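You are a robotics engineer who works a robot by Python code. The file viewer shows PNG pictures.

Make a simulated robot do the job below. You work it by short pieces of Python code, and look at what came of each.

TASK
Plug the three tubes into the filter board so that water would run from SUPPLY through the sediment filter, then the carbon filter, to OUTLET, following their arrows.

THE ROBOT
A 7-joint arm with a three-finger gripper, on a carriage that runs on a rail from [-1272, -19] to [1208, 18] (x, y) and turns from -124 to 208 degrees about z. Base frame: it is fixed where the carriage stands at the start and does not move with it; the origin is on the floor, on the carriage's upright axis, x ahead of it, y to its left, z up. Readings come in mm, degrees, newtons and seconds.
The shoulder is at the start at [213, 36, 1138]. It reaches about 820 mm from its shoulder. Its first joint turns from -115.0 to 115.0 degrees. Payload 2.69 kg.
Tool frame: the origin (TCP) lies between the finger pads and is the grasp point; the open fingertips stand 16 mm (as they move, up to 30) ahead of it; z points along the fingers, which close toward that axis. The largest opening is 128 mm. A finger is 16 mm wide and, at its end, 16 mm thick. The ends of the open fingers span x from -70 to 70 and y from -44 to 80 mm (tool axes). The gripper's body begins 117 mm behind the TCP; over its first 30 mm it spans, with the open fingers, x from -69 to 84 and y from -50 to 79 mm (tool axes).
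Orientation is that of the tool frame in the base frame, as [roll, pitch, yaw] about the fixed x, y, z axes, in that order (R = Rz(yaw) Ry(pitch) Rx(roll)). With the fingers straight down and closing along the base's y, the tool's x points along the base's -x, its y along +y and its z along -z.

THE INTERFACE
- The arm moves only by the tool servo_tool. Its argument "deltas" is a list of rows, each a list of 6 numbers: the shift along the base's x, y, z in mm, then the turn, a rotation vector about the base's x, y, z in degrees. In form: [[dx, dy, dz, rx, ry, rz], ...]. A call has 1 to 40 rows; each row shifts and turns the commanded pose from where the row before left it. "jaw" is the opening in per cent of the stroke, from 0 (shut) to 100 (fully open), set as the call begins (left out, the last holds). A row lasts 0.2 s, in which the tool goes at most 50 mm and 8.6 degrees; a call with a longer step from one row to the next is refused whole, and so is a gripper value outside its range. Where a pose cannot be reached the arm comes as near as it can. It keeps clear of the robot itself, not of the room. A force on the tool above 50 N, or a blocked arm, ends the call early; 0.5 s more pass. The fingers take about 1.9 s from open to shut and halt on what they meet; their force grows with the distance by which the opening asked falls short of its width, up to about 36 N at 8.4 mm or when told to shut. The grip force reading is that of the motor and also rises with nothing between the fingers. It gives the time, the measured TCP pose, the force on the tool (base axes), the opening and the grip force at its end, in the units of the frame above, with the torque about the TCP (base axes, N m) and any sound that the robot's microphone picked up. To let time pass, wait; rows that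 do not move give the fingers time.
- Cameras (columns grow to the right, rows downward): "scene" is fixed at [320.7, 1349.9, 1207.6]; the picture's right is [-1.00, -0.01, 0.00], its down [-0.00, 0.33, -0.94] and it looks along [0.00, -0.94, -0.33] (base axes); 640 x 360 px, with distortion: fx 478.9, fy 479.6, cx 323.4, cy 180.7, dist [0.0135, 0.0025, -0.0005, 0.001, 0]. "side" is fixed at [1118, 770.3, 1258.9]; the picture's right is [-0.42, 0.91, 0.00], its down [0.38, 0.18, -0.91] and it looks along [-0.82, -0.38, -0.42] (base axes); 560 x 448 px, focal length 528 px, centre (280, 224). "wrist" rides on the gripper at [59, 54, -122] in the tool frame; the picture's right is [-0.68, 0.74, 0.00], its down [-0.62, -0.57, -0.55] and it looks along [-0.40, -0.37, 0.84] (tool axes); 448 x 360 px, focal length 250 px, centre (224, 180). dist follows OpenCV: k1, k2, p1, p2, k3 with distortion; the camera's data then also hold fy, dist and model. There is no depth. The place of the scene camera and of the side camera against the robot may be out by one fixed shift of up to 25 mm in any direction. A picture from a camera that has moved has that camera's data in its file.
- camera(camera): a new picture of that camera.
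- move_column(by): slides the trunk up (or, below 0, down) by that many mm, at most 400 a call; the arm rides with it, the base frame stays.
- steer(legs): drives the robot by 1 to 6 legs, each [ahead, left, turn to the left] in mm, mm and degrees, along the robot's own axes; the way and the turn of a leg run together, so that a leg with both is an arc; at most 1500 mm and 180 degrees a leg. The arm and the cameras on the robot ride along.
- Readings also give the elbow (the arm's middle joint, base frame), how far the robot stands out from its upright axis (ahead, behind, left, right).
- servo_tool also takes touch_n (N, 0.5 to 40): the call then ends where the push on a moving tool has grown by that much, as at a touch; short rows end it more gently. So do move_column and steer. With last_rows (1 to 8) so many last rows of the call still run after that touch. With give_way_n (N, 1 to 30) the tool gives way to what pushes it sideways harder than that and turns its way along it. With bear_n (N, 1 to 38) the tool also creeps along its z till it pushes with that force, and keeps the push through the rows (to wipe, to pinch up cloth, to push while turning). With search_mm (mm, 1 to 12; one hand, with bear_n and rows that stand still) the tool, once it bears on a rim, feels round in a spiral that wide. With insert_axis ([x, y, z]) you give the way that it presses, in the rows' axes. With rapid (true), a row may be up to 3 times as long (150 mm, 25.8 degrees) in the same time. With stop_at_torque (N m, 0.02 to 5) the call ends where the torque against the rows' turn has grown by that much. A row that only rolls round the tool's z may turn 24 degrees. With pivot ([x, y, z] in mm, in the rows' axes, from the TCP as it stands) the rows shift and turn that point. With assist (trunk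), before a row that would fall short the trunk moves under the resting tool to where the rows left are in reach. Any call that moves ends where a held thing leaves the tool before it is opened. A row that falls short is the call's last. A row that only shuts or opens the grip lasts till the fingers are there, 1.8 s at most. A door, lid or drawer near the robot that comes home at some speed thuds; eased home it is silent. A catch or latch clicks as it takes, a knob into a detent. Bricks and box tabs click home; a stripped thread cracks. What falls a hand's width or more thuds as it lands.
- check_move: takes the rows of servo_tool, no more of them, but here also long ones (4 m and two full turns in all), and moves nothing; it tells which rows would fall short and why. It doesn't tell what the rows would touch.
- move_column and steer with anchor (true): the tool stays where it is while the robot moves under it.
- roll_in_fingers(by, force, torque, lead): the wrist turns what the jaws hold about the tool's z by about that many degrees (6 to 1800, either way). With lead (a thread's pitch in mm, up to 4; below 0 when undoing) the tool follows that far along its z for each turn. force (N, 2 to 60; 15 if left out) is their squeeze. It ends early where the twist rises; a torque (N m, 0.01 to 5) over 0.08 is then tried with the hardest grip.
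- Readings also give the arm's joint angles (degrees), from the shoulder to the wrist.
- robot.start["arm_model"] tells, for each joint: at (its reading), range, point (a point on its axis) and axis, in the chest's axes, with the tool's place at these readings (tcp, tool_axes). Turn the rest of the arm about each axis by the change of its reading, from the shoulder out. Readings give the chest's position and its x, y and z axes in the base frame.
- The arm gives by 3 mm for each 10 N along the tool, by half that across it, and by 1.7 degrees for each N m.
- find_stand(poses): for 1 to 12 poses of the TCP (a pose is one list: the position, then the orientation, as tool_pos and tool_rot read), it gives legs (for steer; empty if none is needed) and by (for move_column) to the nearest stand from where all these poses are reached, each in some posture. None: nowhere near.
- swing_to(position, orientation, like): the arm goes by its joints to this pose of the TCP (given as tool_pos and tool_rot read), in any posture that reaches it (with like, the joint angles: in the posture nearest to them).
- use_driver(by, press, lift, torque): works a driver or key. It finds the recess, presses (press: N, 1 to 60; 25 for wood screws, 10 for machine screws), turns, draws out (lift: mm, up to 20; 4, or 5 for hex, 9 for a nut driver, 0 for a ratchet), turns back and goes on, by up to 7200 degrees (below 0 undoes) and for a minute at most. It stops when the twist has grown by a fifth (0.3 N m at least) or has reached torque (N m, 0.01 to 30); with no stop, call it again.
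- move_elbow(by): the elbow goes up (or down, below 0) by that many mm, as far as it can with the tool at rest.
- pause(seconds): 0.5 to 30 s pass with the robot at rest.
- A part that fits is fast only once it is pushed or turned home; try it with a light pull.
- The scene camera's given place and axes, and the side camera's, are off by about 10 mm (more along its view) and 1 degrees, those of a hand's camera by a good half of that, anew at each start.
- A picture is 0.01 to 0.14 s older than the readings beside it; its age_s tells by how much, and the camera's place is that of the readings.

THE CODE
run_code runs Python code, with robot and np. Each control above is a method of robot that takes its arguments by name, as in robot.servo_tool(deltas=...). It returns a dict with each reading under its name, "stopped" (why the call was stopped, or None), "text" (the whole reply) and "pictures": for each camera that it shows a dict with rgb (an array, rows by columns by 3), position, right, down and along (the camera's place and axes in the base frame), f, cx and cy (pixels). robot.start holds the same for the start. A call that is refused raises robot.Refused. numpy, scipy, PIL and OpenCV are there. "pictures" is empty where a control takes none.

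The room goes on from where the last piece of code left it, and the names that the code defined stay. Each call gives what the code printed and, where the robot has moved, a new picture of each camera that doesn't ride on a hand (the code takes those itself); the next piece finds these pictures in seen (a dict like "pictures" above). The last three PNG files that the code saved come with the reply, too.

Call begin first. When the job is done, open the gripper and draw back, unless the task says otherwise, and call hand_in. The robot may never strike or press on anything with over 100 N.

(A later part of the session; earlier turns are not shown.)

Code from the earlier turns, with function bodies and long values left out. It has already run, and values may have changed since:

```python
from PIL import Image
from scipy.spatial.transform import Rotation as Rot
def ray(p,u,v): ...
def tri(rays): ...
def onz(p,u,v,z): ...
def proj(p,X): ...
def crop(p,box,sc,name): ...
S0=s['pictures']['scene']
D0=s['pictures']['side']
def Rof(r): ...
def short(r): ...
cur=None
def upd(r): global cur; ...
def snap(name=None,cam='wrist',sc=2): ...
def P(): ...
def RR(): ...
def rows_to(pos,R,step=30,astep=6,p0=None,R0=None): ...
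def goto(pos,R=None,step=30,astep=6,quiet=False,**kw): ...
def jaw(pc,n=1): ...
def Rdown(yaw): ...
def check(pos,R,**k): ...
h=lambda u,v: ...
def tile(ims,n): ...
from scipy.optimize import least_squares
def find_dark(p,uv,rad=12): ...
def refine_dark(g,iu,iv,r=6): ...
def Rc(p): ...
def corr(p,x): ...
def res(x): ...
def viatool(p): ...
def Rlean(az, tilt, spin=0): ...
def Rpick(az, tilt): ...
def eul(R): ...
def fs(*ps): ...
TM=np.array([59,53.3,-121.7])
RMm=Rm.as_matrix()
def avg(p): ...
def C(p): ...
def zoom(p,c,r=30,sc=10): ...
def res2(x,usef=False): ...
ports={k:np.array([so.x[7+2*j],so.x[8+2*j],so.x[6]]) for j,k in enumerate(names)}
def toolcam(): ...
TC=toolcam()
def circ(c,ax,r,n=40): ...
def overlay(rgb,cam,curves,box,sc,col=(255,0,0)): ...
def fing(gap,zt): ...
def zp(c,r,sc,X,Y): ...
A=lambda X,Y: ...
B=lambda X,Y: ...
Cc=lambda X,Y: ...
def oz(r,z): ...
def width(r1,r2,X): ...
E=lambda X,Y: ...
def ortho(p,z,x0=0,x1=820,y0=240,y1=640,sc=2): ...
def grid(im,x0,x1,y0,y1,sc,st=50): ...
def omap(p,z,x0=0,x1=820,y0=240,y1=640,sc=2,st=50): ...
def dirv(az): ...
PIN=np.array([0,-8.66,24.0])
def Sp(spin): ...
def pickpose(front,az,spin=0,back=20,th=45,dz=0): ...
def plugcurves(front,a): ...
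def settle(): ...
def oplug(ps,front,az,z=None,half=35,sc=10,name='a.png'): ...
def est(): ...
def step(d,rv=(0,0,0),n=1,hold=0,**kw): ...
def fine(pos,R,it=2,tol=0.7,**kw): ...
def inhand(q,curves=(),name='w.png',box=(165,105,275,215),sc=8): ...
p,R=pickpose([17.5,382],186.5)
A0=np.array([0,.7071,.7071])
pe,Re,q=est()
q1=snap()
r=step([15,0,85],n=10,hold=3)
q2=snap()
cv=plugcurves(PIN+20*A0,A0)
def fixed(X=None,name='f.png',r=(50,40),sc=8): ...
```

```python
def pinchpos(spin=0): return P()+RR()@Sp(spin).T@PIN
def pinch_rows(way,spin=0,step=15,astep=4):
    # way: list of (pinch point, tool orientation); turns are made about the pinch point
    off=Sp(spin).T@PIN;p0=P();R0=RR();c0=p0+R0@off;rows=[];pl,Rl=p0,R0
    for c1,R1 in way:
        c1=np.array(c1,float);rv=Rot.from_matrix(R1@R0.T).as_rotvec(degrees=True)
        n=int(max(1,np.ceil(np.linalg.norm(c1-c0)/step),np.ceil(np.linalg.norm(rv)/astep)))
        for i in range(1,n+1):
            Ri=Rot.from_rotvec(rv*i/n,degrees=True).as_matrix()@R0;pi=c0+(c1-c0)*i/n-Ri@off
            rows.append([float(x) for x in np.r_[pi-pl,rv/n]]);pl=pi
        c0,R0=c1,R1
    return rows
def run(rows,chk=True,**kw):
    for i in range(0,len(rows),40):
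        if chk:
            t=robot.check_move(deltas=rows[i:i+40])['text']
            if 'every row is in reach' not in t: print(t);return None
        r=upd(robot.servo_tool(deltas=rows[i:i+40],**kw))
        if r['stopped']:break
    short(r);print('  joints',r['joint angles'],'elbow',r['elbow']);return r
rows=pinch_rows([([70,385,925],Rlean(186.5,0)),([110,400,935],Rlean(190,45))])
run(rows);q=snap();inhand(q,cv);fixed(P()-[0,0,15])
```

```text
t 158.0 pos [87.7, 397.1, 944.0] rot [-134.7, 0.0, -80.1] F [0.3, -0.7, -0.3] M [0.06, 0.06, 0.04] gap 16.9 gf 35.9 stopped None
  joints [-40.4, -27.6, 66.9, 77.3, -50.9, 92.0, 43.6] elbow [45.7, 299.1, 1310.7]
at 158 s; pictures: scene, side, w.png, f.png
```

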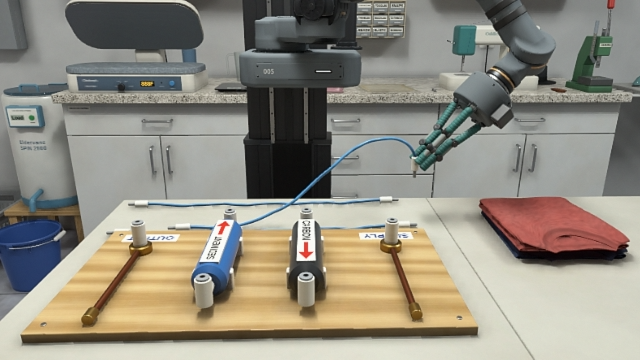

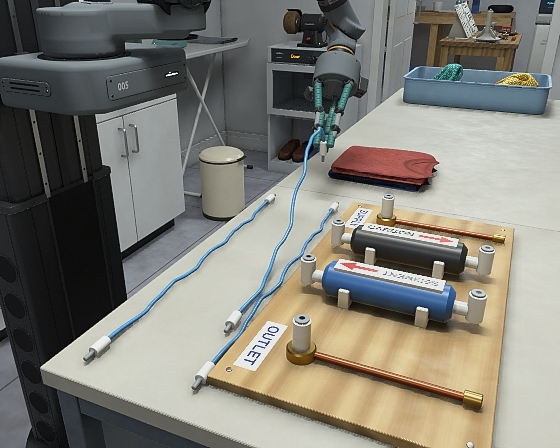

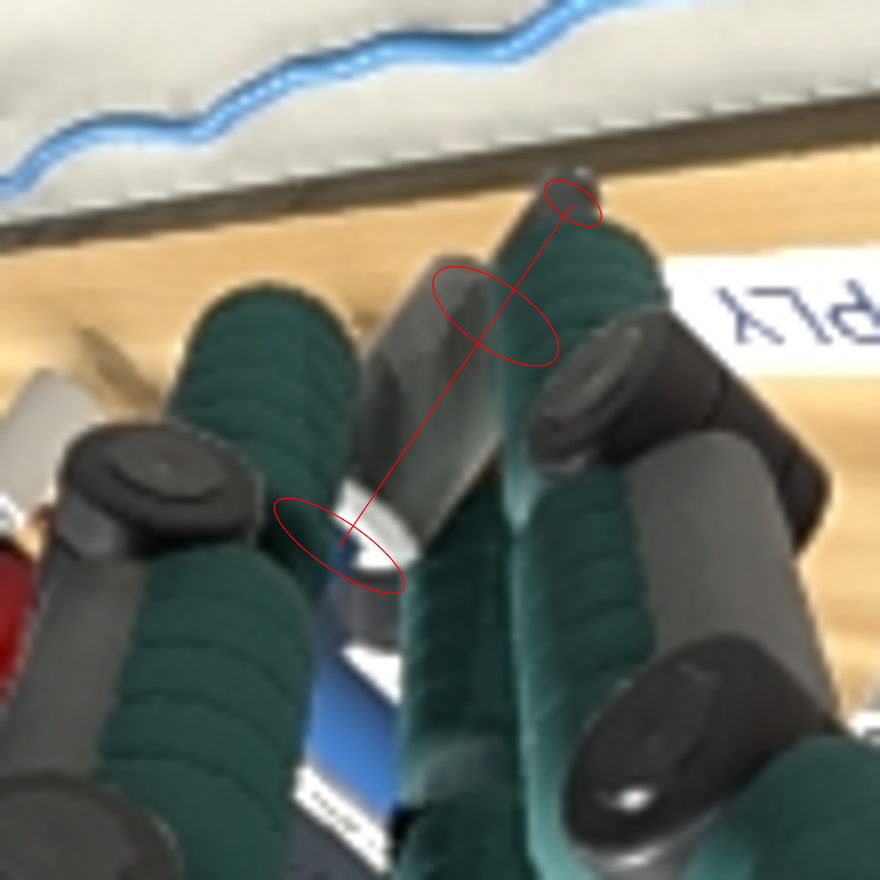

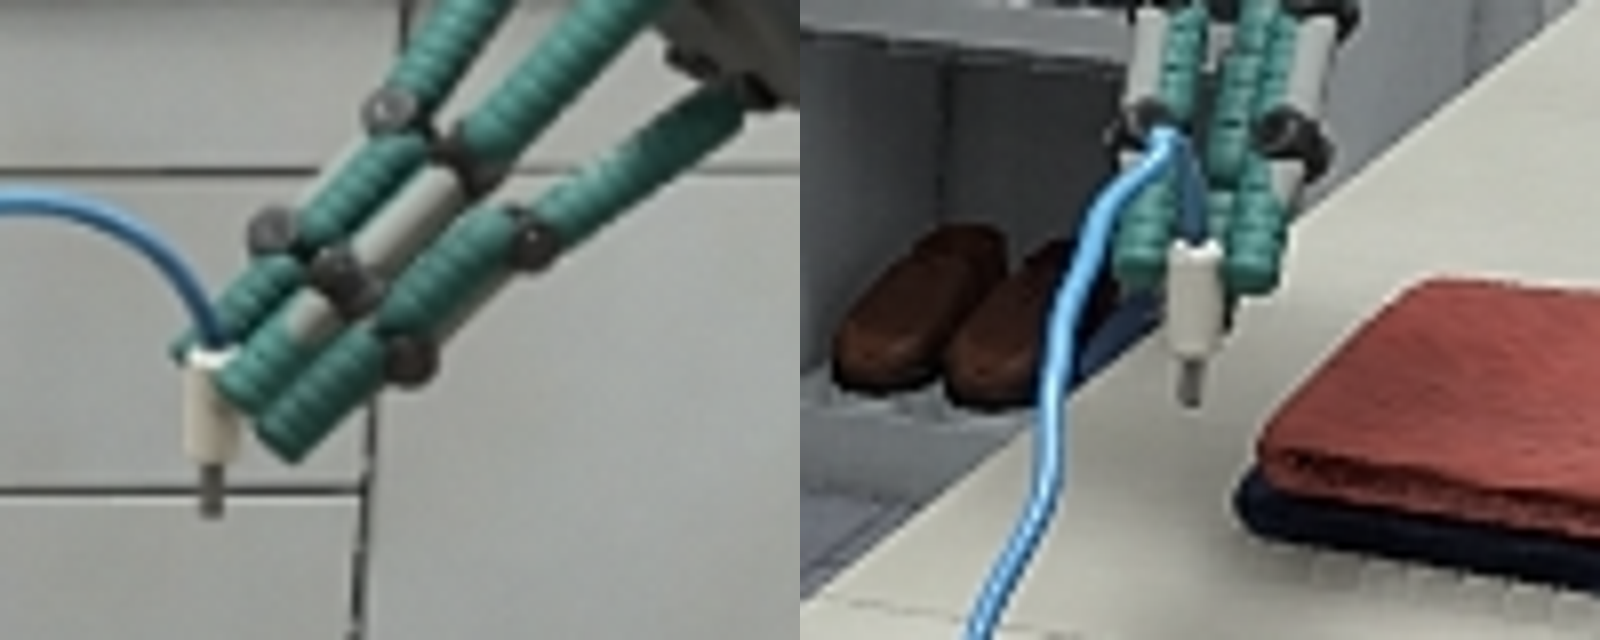

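```python
# calibrate the fixed cameras on the measured ports
fx={'scene':{'outlet':(138,221.5),'supply':(391.5,220),'sed_near':(229.5,210),'sed_far':(203,277.3),'car_near':(306,209.5),'car_far':(305.5,275)},
'side':{'outlet':(301.5,317.5),'supply':(388,195.8),'sed_near':(308.5,256.3),'sed_far':(478,292.3),'car_near':(338,221),'car_far':(487,247.8)}}
FC={}
def projd(p,X):
    q=np.array(X)-p['position'];z=q@p['along'];x=(q@p['right'])/z;y=(q@p['down'])/z
    if 'dist' in p:
        k1,k2,p1,p2,k3=p['dist'];r2=x*x+y*y;k=1+k1*r2+k2*r2*r2
        x,y=x*k+2*p1*x*y+p2*(r2+2*x*x),y*k+p1*(r2+2*y*y)+2*p2*x*y
    return np.array([p['cx']+p['f']*x,p['cy']+p.get('fy',p['f'])*y])
proj=projd
for cam,p0 in (('scene',S0),('side',D0)):
    ob={k:find_dark(p0,uv,1)[0] for k,uv in fx[cam].items()}
    f=lambda x:np.r_[np.concatenate([proj(corr(p0,x),ports[k])-uv for k,uv in ob.items()]),x[:3]/100,x[3:]/10]
    so=least_squares(f,np.zeros(6));print(cam,so.x,f(so.x)[:12]);FC[cam]=corr(p0,so.x)
def fixed(X,curves=(),name='f.png',r=(25,25),sc=14):
    out=[]
    for cam in ('scene','side'):
        d=snap(cam=cam);u,v=proj(FC[cam],X).astype(int)
        out.append(overlay(d['rgb'],FC[cam],curves,(u-r[0],v-r[1],u+r[0],v+r[1]),sc))
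    Image.fromarray(np.hstack(out)).save(name)
HF=np.array([0,-8.25,24.6])+21.3*A0;HA=A0.copy()   # sleeve front centre and stem direction in the tool frame
def portpose(k,Rt,hgt):
    return ports[k]+[0,0,hgt+15]-Rt@HF
Ri=Rlean(205,45)
run(pinch_rows([(ports['supply']+[0,0,65],Ri)]))
q=fine(portpose('supply',Ri,6),Ri)
pe,Re,q=est()
def show(k):
    pe,Re,q=est()
    pc=[circ(ports[k],[0,0,1],3.5),circ(ports[k],[0,0,1],9.5)]
    inhand(q,plugcurves(HF,HA)+[(c-pe)@Re for c in pc])
    fixed(ports[k]+[0,0,15],[np.array([ports[k]+[0,0,z] for z in (-45,-30)]),np.array([ports[k]+[0,0,z] for z in (55,70)])])
    print('front rel. port',pe+Re@HF-ports[k],'tip',pe+Re@(HF+15*HA)-ports[k])
show('supply')
```

```text
scene [ 5.96  0.82 17.77  1.09  1.26  0.18] [-0.16  0.03 -0.23 -0.06  0.25 -0.13 -0.05  0.03  0.18  0.14  0.04 -0.02]
side [ 0.51 12.26  7.27 -0.22 -0.11 -0.23] [-0.06  0.07  0.02  0.14  0.04 -0.07  0.09  0.04  0.06 -0.1  -0.15 -0.09]
t 163.2 pos [160.1, 554.5, 948.4] rot [-135.2, -0.1, -65.1] F [-0.4, -0.3, 0.0] M [0.0, 0.0, -0.03] gap 16.9 gf 35.9 stopped None
  joints [-28.7, -25.1, 64.8, 81.0, -65.2, 78.1, 34.9] elbow [106.1, 373.7, 1321.8]
fine err [-1.81 -0.26  0.98] [ 0.41 -0.23  0.09] F [0.3, 0.2, 0.1] None
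front rel. port [-1.7   0.02 22.14] tip [-1.64  0.12  7.14]
at 165 s; pictures: scene, side, w.png, f.png
```

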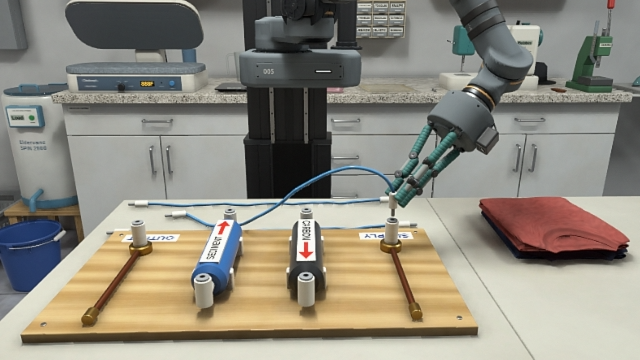

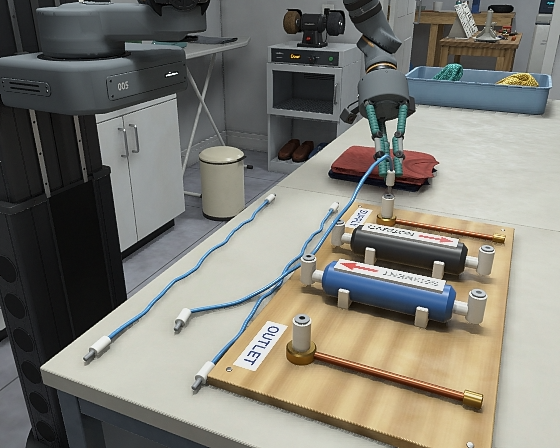

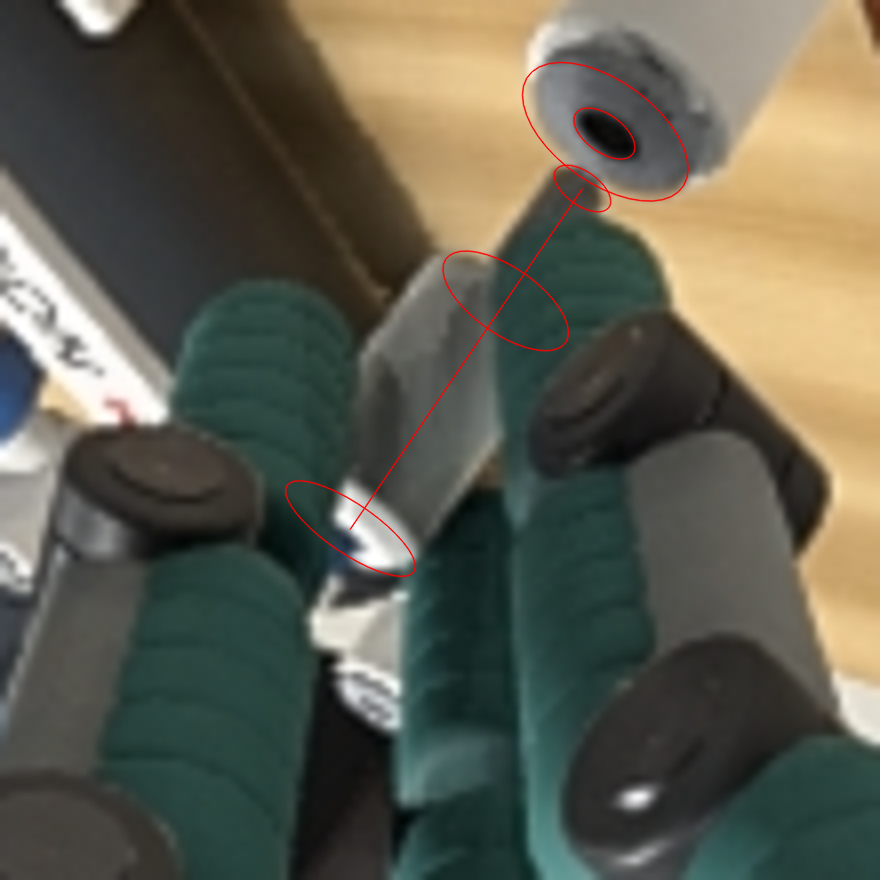

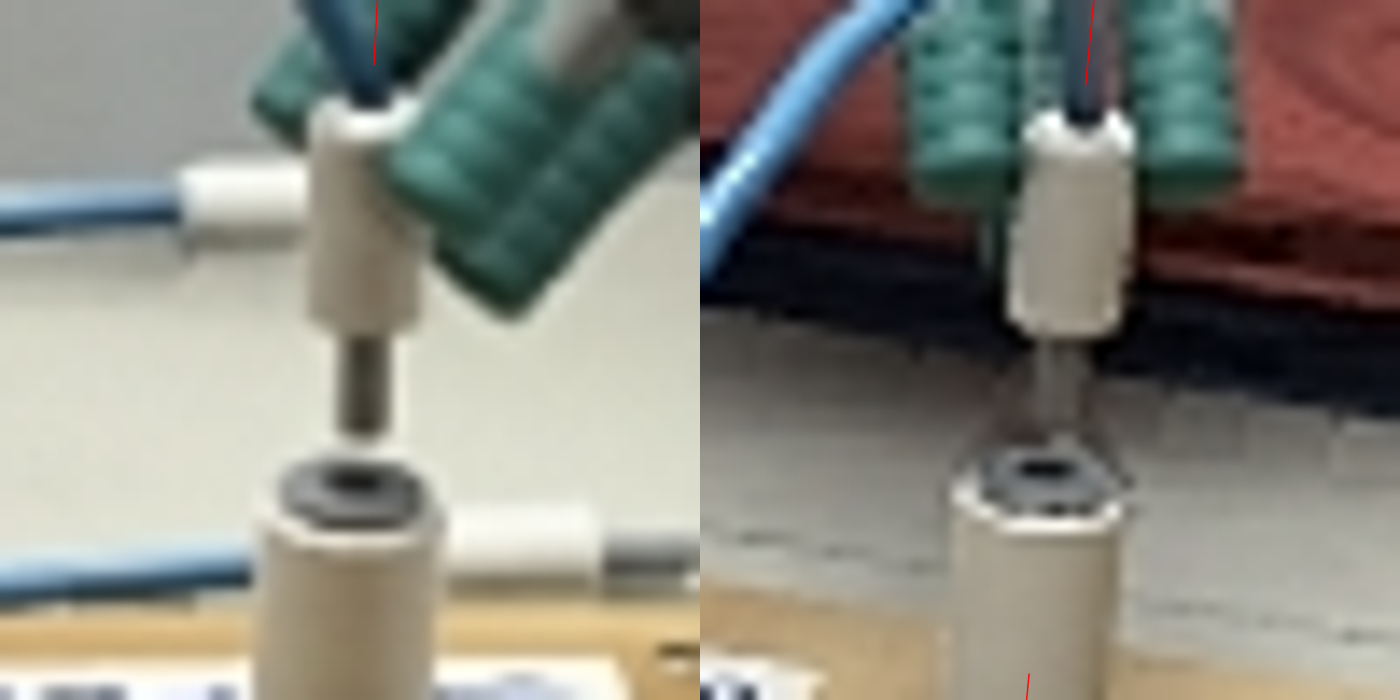

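```python
step([0.8,-0.6,-3],n=2,hold=2)
r=step([0,0,-16],n=16,touch_n=4);print(r['text']);settle();print(cur.get('mean force'))
show('supply')
```

```text
clock: 171.5
tool_pos: [159.4, 552.4, 914.4]
tool_rot: [-134.6, 0.3, -64.9]
contact_force: [0.2, 0.2, -0.1]
moment: [0.06, 0.01, 0.03]
finger_gap: 16.9
gripper_force: 35.7
joint angles: [-29.2, -24.9, 70.6, 77.9, -65.8, 76.4, 38.2]
elbow: [97.4, 374.9, 1291.2]
joints allow a turn about the tool's z of: [180.0, -210.0]
trunk travel left (down, up): [-848.0, 142.0]
robot x, y, heading: [399.2, 6.8, 88.5]
stands out: [574.0, 218.0, 1882.0, 1025.0]
chest position: [397.2, 6.1, 1231.2]
chest axes: [[0.0228, 0.9997, -0.0001], [-0.9997, 0.0228, 0.0001], [0.0001, 0.0001, 1.0]]
stopped in row 10: the force on the tool changed by as much as was asked; the commanded pose now lies on the row's line, as far along as the tool got
[0.94, 0.6, -0.55]
front rel. port [-0.41  0.1   9.63] tip [-0.34  0.21 -5.37]
at 172 s; pictures: scene, side, w.png, f.png
```

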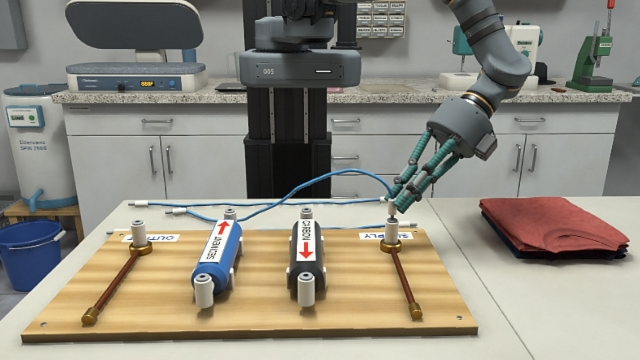

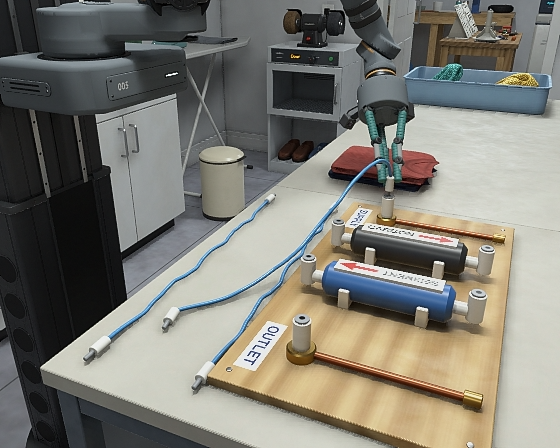

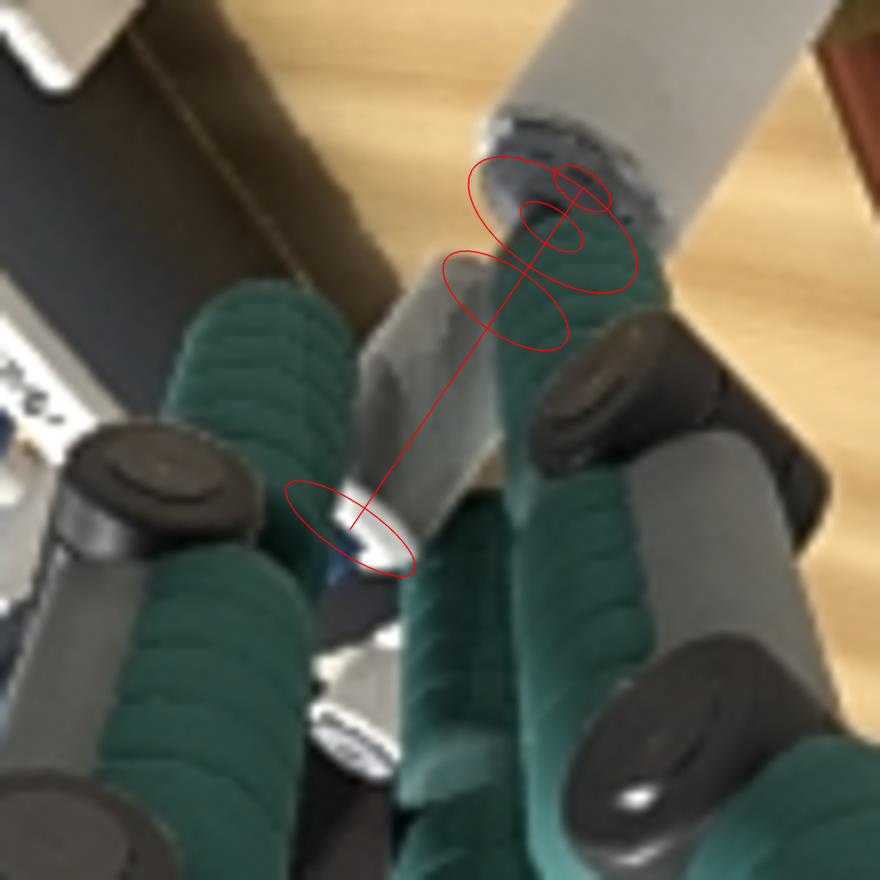

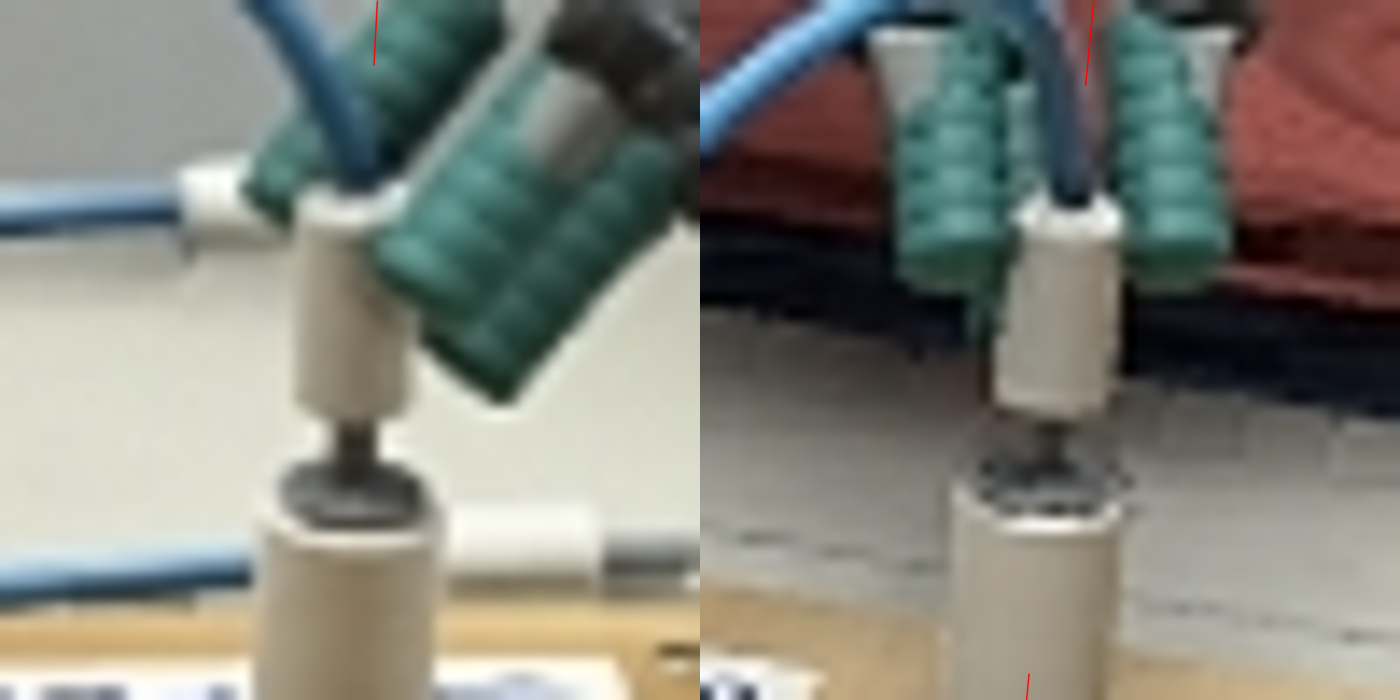

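```python
def sounds(r):
    return [l for l in r['text'].split('\n') if any(w in l.lower() for w in ('sound','click','heard','thud','microphone','crack','left the'))]
def push(n,dz=1.5,fmax=22):
    for i in range(n):
        r=step([0,0,-dz],hold=3);pe,Re,q=est()
        F=r.get('mean force',r['contact_force'])
        print(i,'front',pe+Re@HF-ports[PK],'F',F,'M',r['moment'],'gap',r['finger_gap'],sounds(r),r['stopped'])
        if F[2]>fmax or sounds(r) or r['stopped'] or np.hypot(F[0],F[1])>8:break
    return r
PK='supply'
r=push(7,fmax=14)
show('supply')
```

```text
0 front [-0.09 -0.13 10.17] F [0.05, 2.09, 3.14] M [0.16, -0.05, 0.05] gap 16.9 [] None
1 front [-1.2  -0.38  9.67] F [0.58, 2.45, 4.55] M [0.19, -0.08, 0.02] gap 16.9 [] None
2 front [-0.98  0.81  7.76] F [0.18, 0.98, 3.28] M [0.08, -0.06, 0.02] gap 16.9 [] None
3 front [-0.44 -0.02  6.13] F [0.16, 1.13, 4.02] M [0.15, -0.11, -0.01] gap 16.9 [] None
4 front [-0.29 -0.63  5.77] F [0.15, 0.96, 6.55] M [0.12, -0.16, 0.01] gap 16.9 [] None
5 front [-0.24 -0.65  5.69] F [0.64, 1.01, 7.7] M [0.12, -0.17, 0.03] gap 16.9 [] None
6 front [-1.22  0.09  4.2 ] F [1.31, 0.68, 9.42] M [0.15, -0.3, 0.02] gap 16.9 [] None
front rel. port [-1.22  0.09  4.2 ] tip [ -1.02   0.25 -10.8 ]
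at 181 s; pictures: scene, side, w.png, f.png
```

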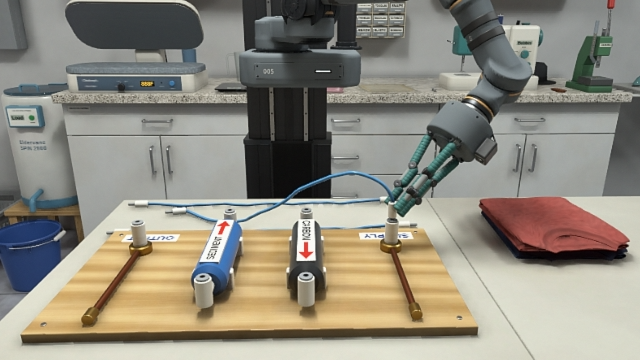

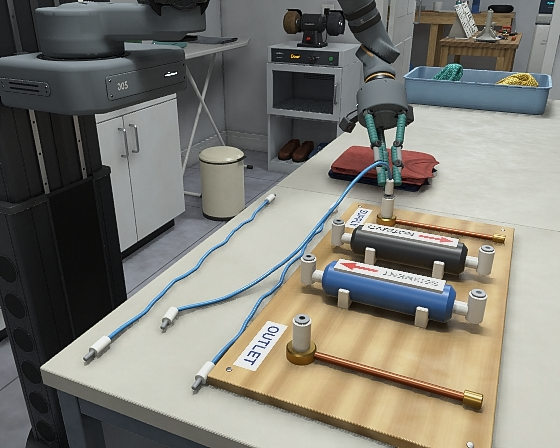

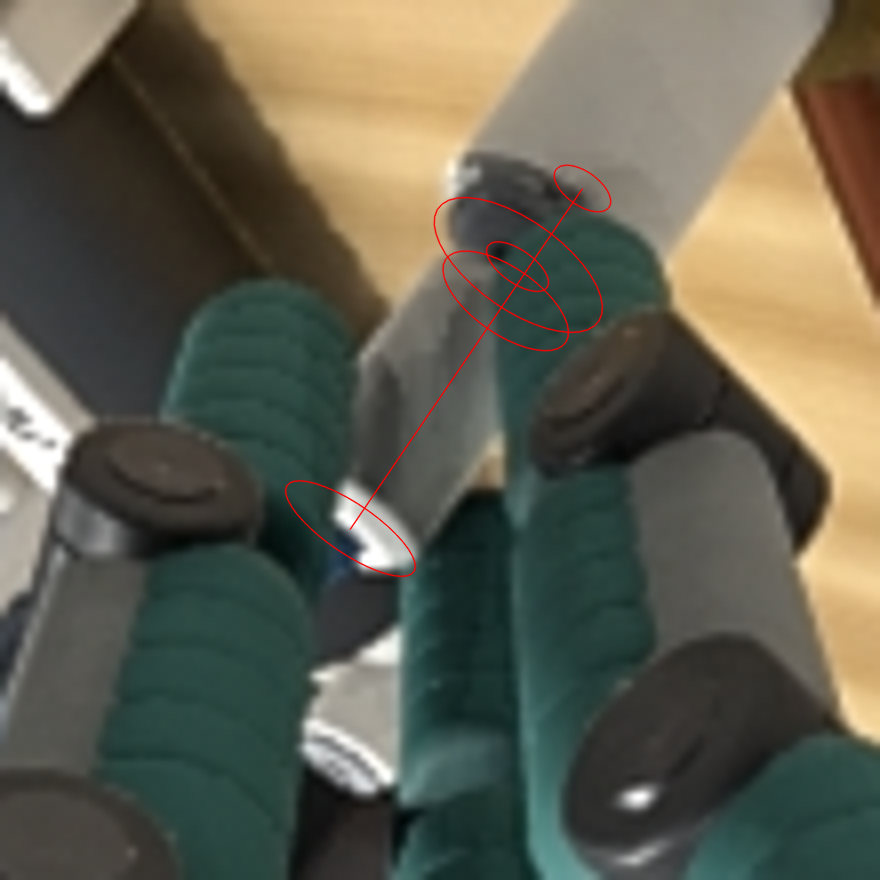

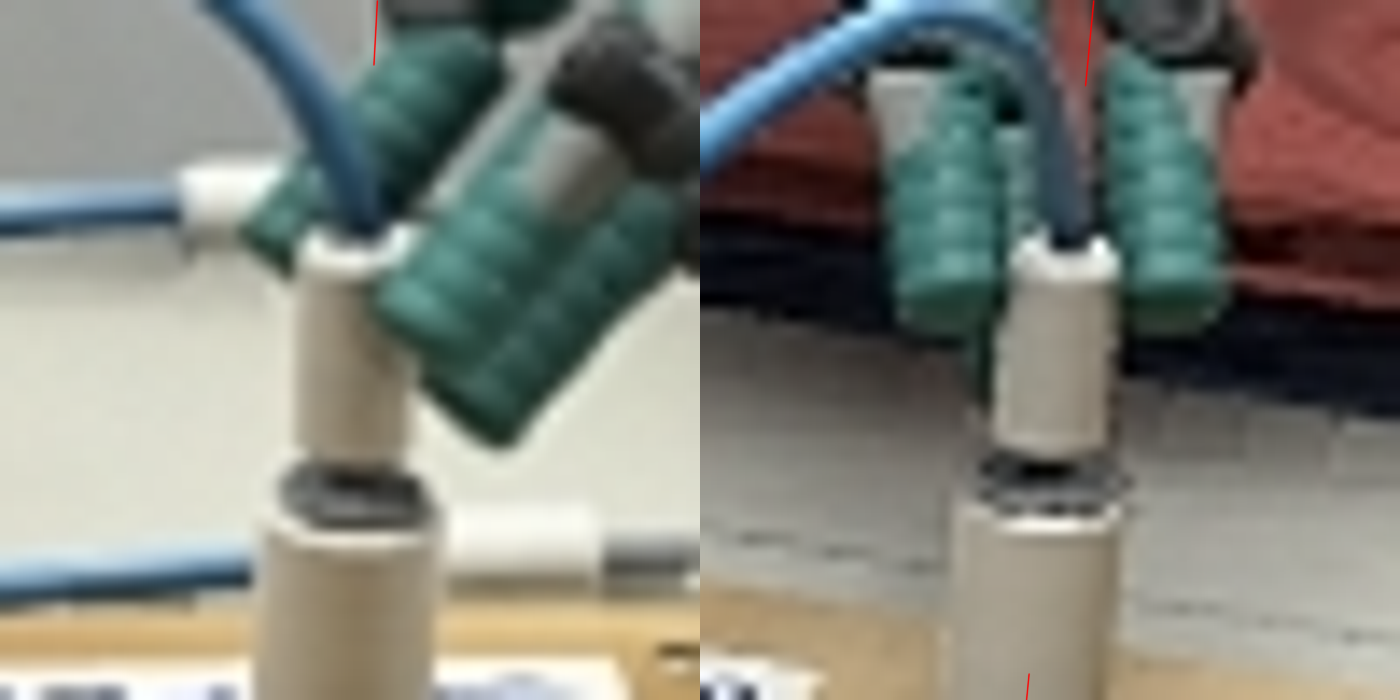

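```python
r=push(8,fmax=24)
show('supply')
```

```text
0 front [-0.81  0.5   3.97] F [0.65, 0.82, 12.05] M [0.17, -0.34, 0.04] gap 16.9 [] None
1 front [ 0.1  -0.72  1.56] F [1.07, 1.38, 10.02] M [0.21, -0.23, 0.04] gap 16.9 [] None
2 front [-0.72  0.81  0.06] F [0.3, 1.14, 9.71] M [0.16, -0.15, 0.03] gap 16.9 ['heard: snap'] None
front rel. port [-0.72  0.81  0.06] tip [ -0.56   0.97 -14.94]
at 186 s; pictures: scene, side, w.png, f.png
```

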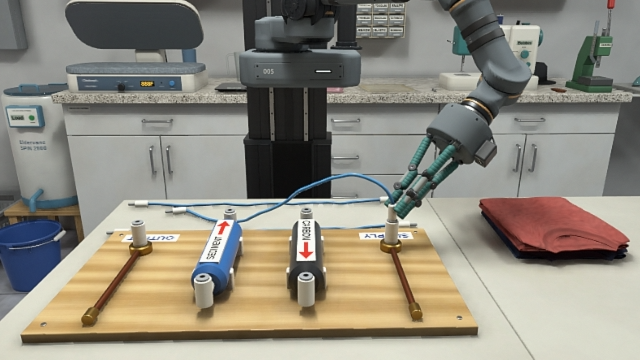

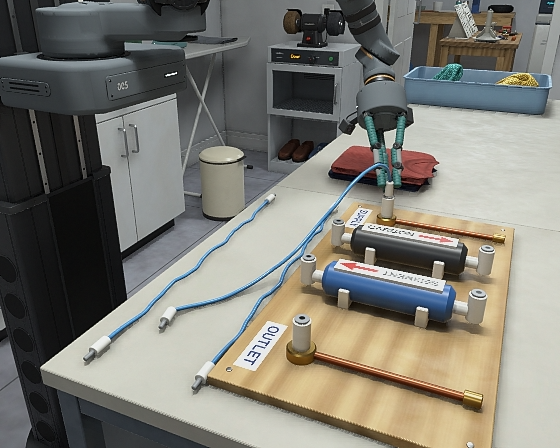

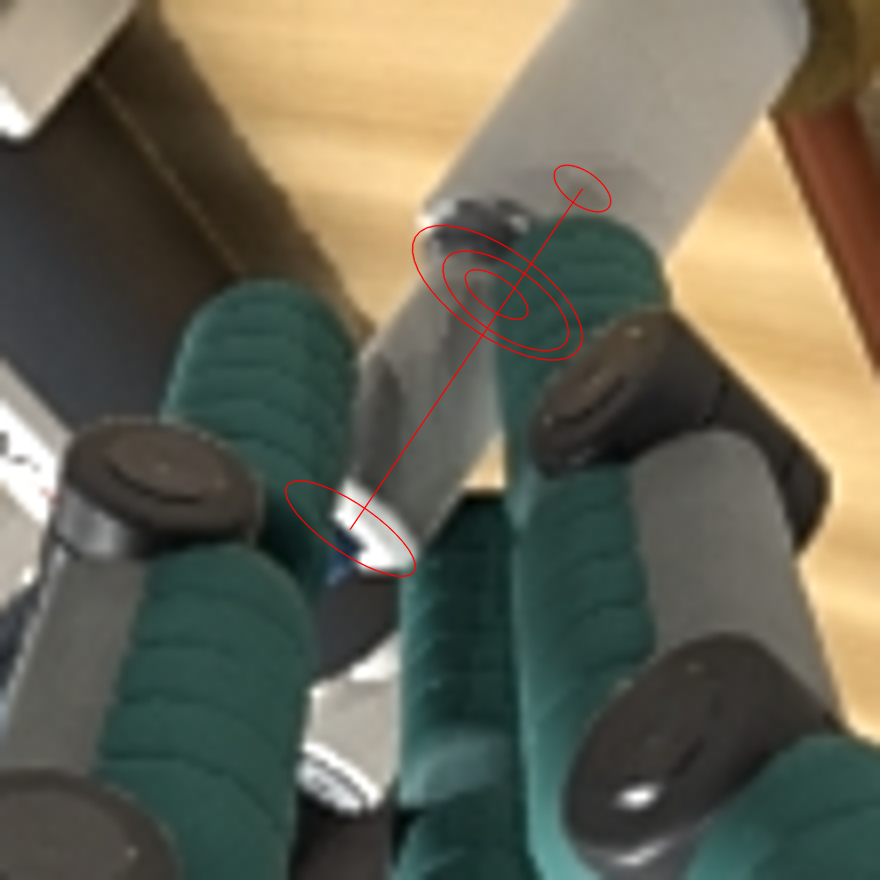

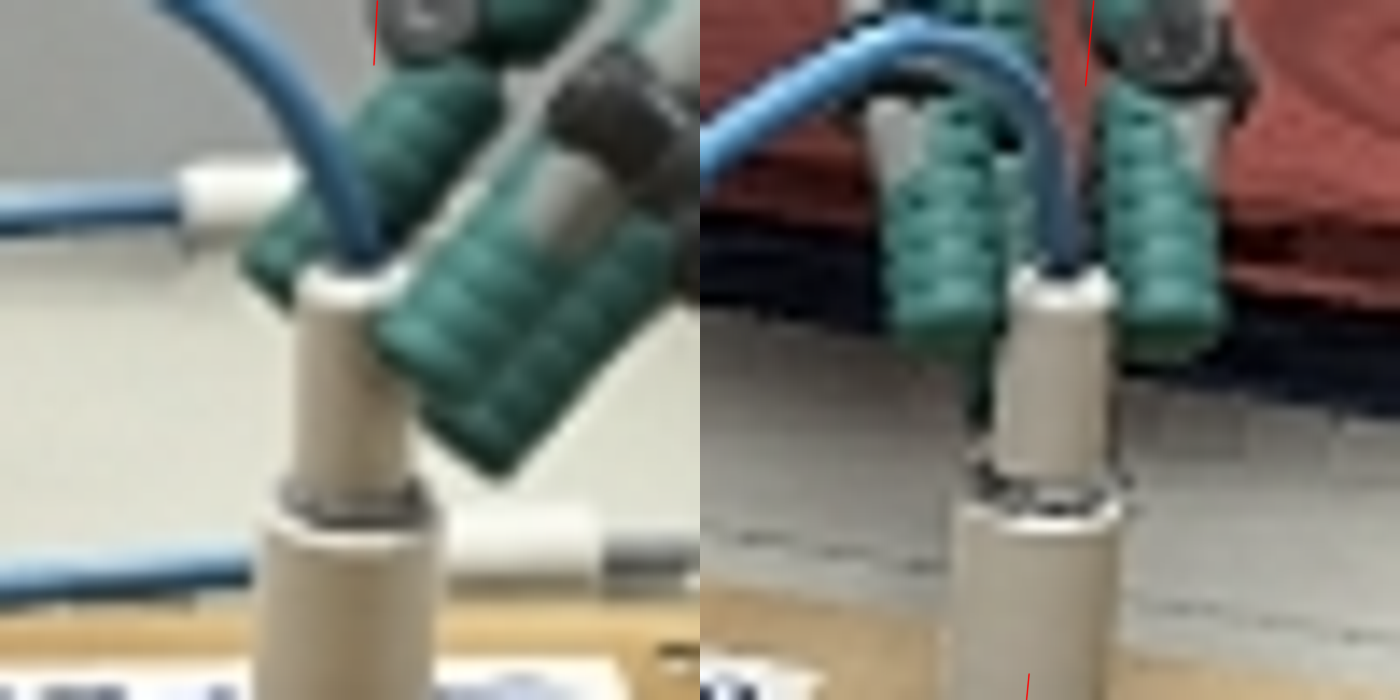

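```python
def sounds(r): return [l for l in r['text'].split('\n') if 'heard' in l.lower() or 'left the' in l.lower()]
r=push(3,fmax=14.5)
def pull(n=12,dz=1.5,fmin=-5):
    for i in range(n):
        r=step([0,0,dz],hold=3);pe,Re,q=est()
        F=r.get('mean force',r['contact_force'])
        print('up',i,'front',pe+Re@HF-ports[PK],'F',F,'gap',r['finger_gap'],sounds(r),r['stopped'])
        if F[2]<fmin or sounds(r) or r['stopped']:break
    return r
r=pull(10)
show('supply')
```

```text
0 front [-0.62  0.62 -0.11] F [0.67, 0.98, 13.02] M [0.18, -0.33, 0.04] gap 16.9 [] None
1 front [-0.91 -0.6  -0.11] F [-0.24, 1.53, 15.51] M [0.19, -0.35, 0.01] gap 16.9 [] None
up 0 front [-0.91 -0.58 -0.07] F [0.66, 1.5, 13.11] gap 16.9 [] None
up 1 front [-1.19 -0.86 -0.85] F [0.58, 0.98, 7.43] gap 16.9 [] None
up 2 front [-0.54 -0.83 -0.59] F [0.35, 0.79, 2.4] gap 16.9 [] None
up 3 front [-1.18 -0.57 -0.39] F [-0.07, 0.29, -0.11] gap 16.9 [] None
up 4 front [-0.06 -0.12 -0.52] F [-0.1, 0.03, -2.98] gap 16.9 [] None
up 5 front [-0.39 -0.06 -0.39] F [-0.28, -1.17, -6.73] gap 16.9 [] None
front rel. port [-0.39 -0.07 -0.39] tip [ -0.38  -0.1  -15.39]
at 196 s; pictures: scene, side, w.png, f.png
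```

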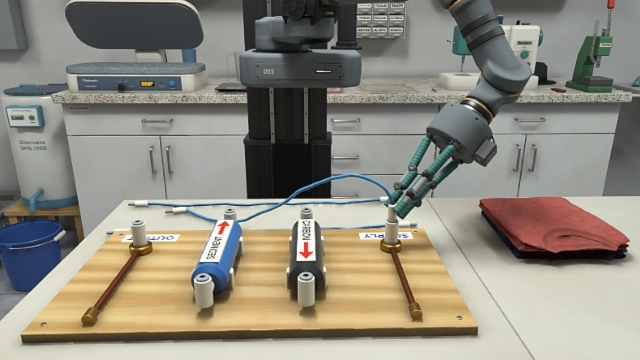

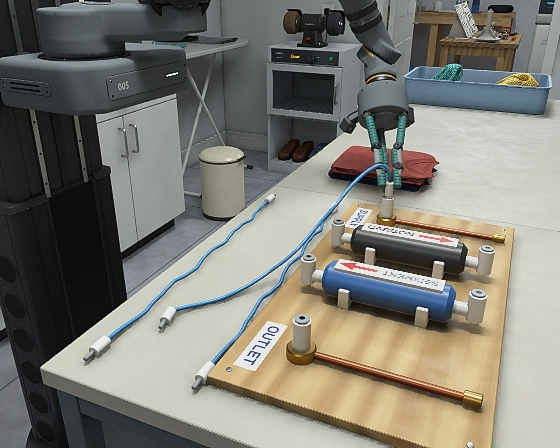

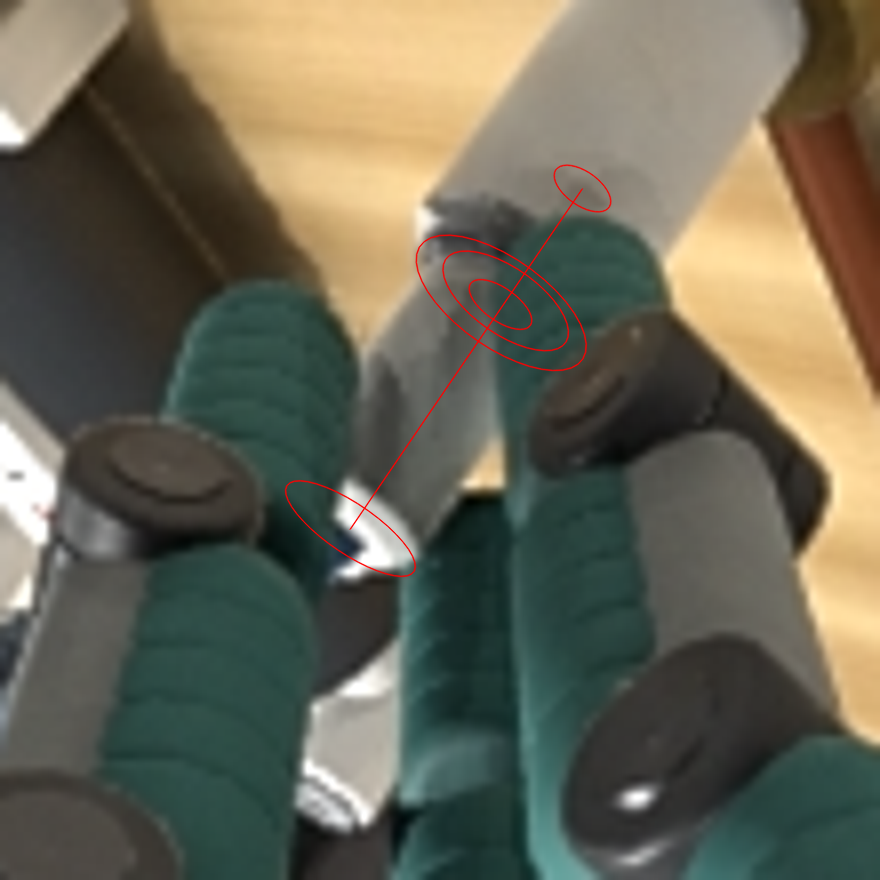

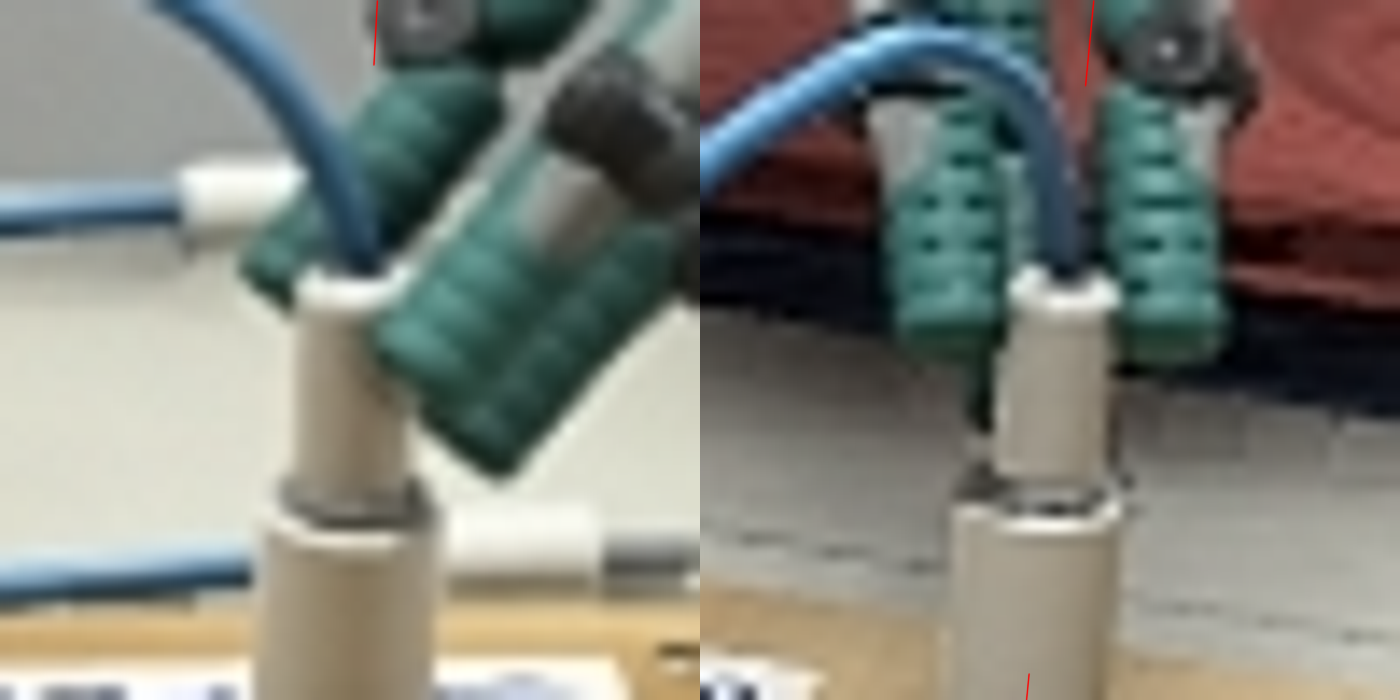

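```python
def release(back=3.3):
    r=step([0,0,-back],hold=3);short(r)
    jaw(24,2)
    r=step(-RR()[:,2]*50,n=8,hold=1,touch_n=8);short(r)
release()
step([0,0,110],n=5)
run(pinch_rows([([300,480,1060],Rlean(180,0)),([620,400,1000],Rdown(-90))],step=30,astep=6))
jaw(60);goto([640,385,900],Rdown(-90));settle();a1=snap('w')
Image.fromarray(omap(C(a1),809,450,800,260,560,3)).save('a.png')
```

```text
t 198.6 pos [158.9, 552.7, 904.7] rot [-134.6, -0.1, -64.8] F [-0.7, -0.6, 2.4] M [-0.03, -0.03, -0.04] gap 16.9 gf 35.7 stopped None
t 199.4 pos [158.2, 552.1, 903.1] rot [-134.6, -0.1, -64.8] F [0.4, 0.0, -0.5] M [0.02, 0.02, 0.0] gap 31.2 gf 0.2 stopped None
t 201.8 pos [125.1, 538.1, 936.3] rot [-134.7, 0.0, -64.9] F [-0.1, -0.2, 0.6] M [0.02, 0.04, 0.01] gap 31.2 gf 0.1 stopped None
t 208.0 pos [608.6, 396.8, 1023.1] rot [-180.0, 0.2, -89.8] F [0.1, -0.6, 0.2] M [0.0, 0.0, -0.01] gap 31.2 gf 0.0 stopped None
  joints [44.8, -22.3, 15.3, 139.2, -7.5, 29.3, -31.5] elbow [555.2, 275.1, 1497.5]
t 209.0 pos [609.0, 396.6, 1023.1] rot [-179.9, 0.2, -89.7] F [0.3, 0.5, 0.5] M [-0.01, -0.03, -0.01] gap 77.2 gf 0.5 stopped None
t 210.5 pos [642.7, 386.2, 900.4] rot [-179.8, 0.0, -90.3] F [-0.4, -0.4, 0.4] M [0.01, -0.02, 0.01] gap 77.2 gf 0.0 stopped None
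  !! off by 3.0 0.4 None
at 211 s; pictures: scene, side, w.png, a.png
```

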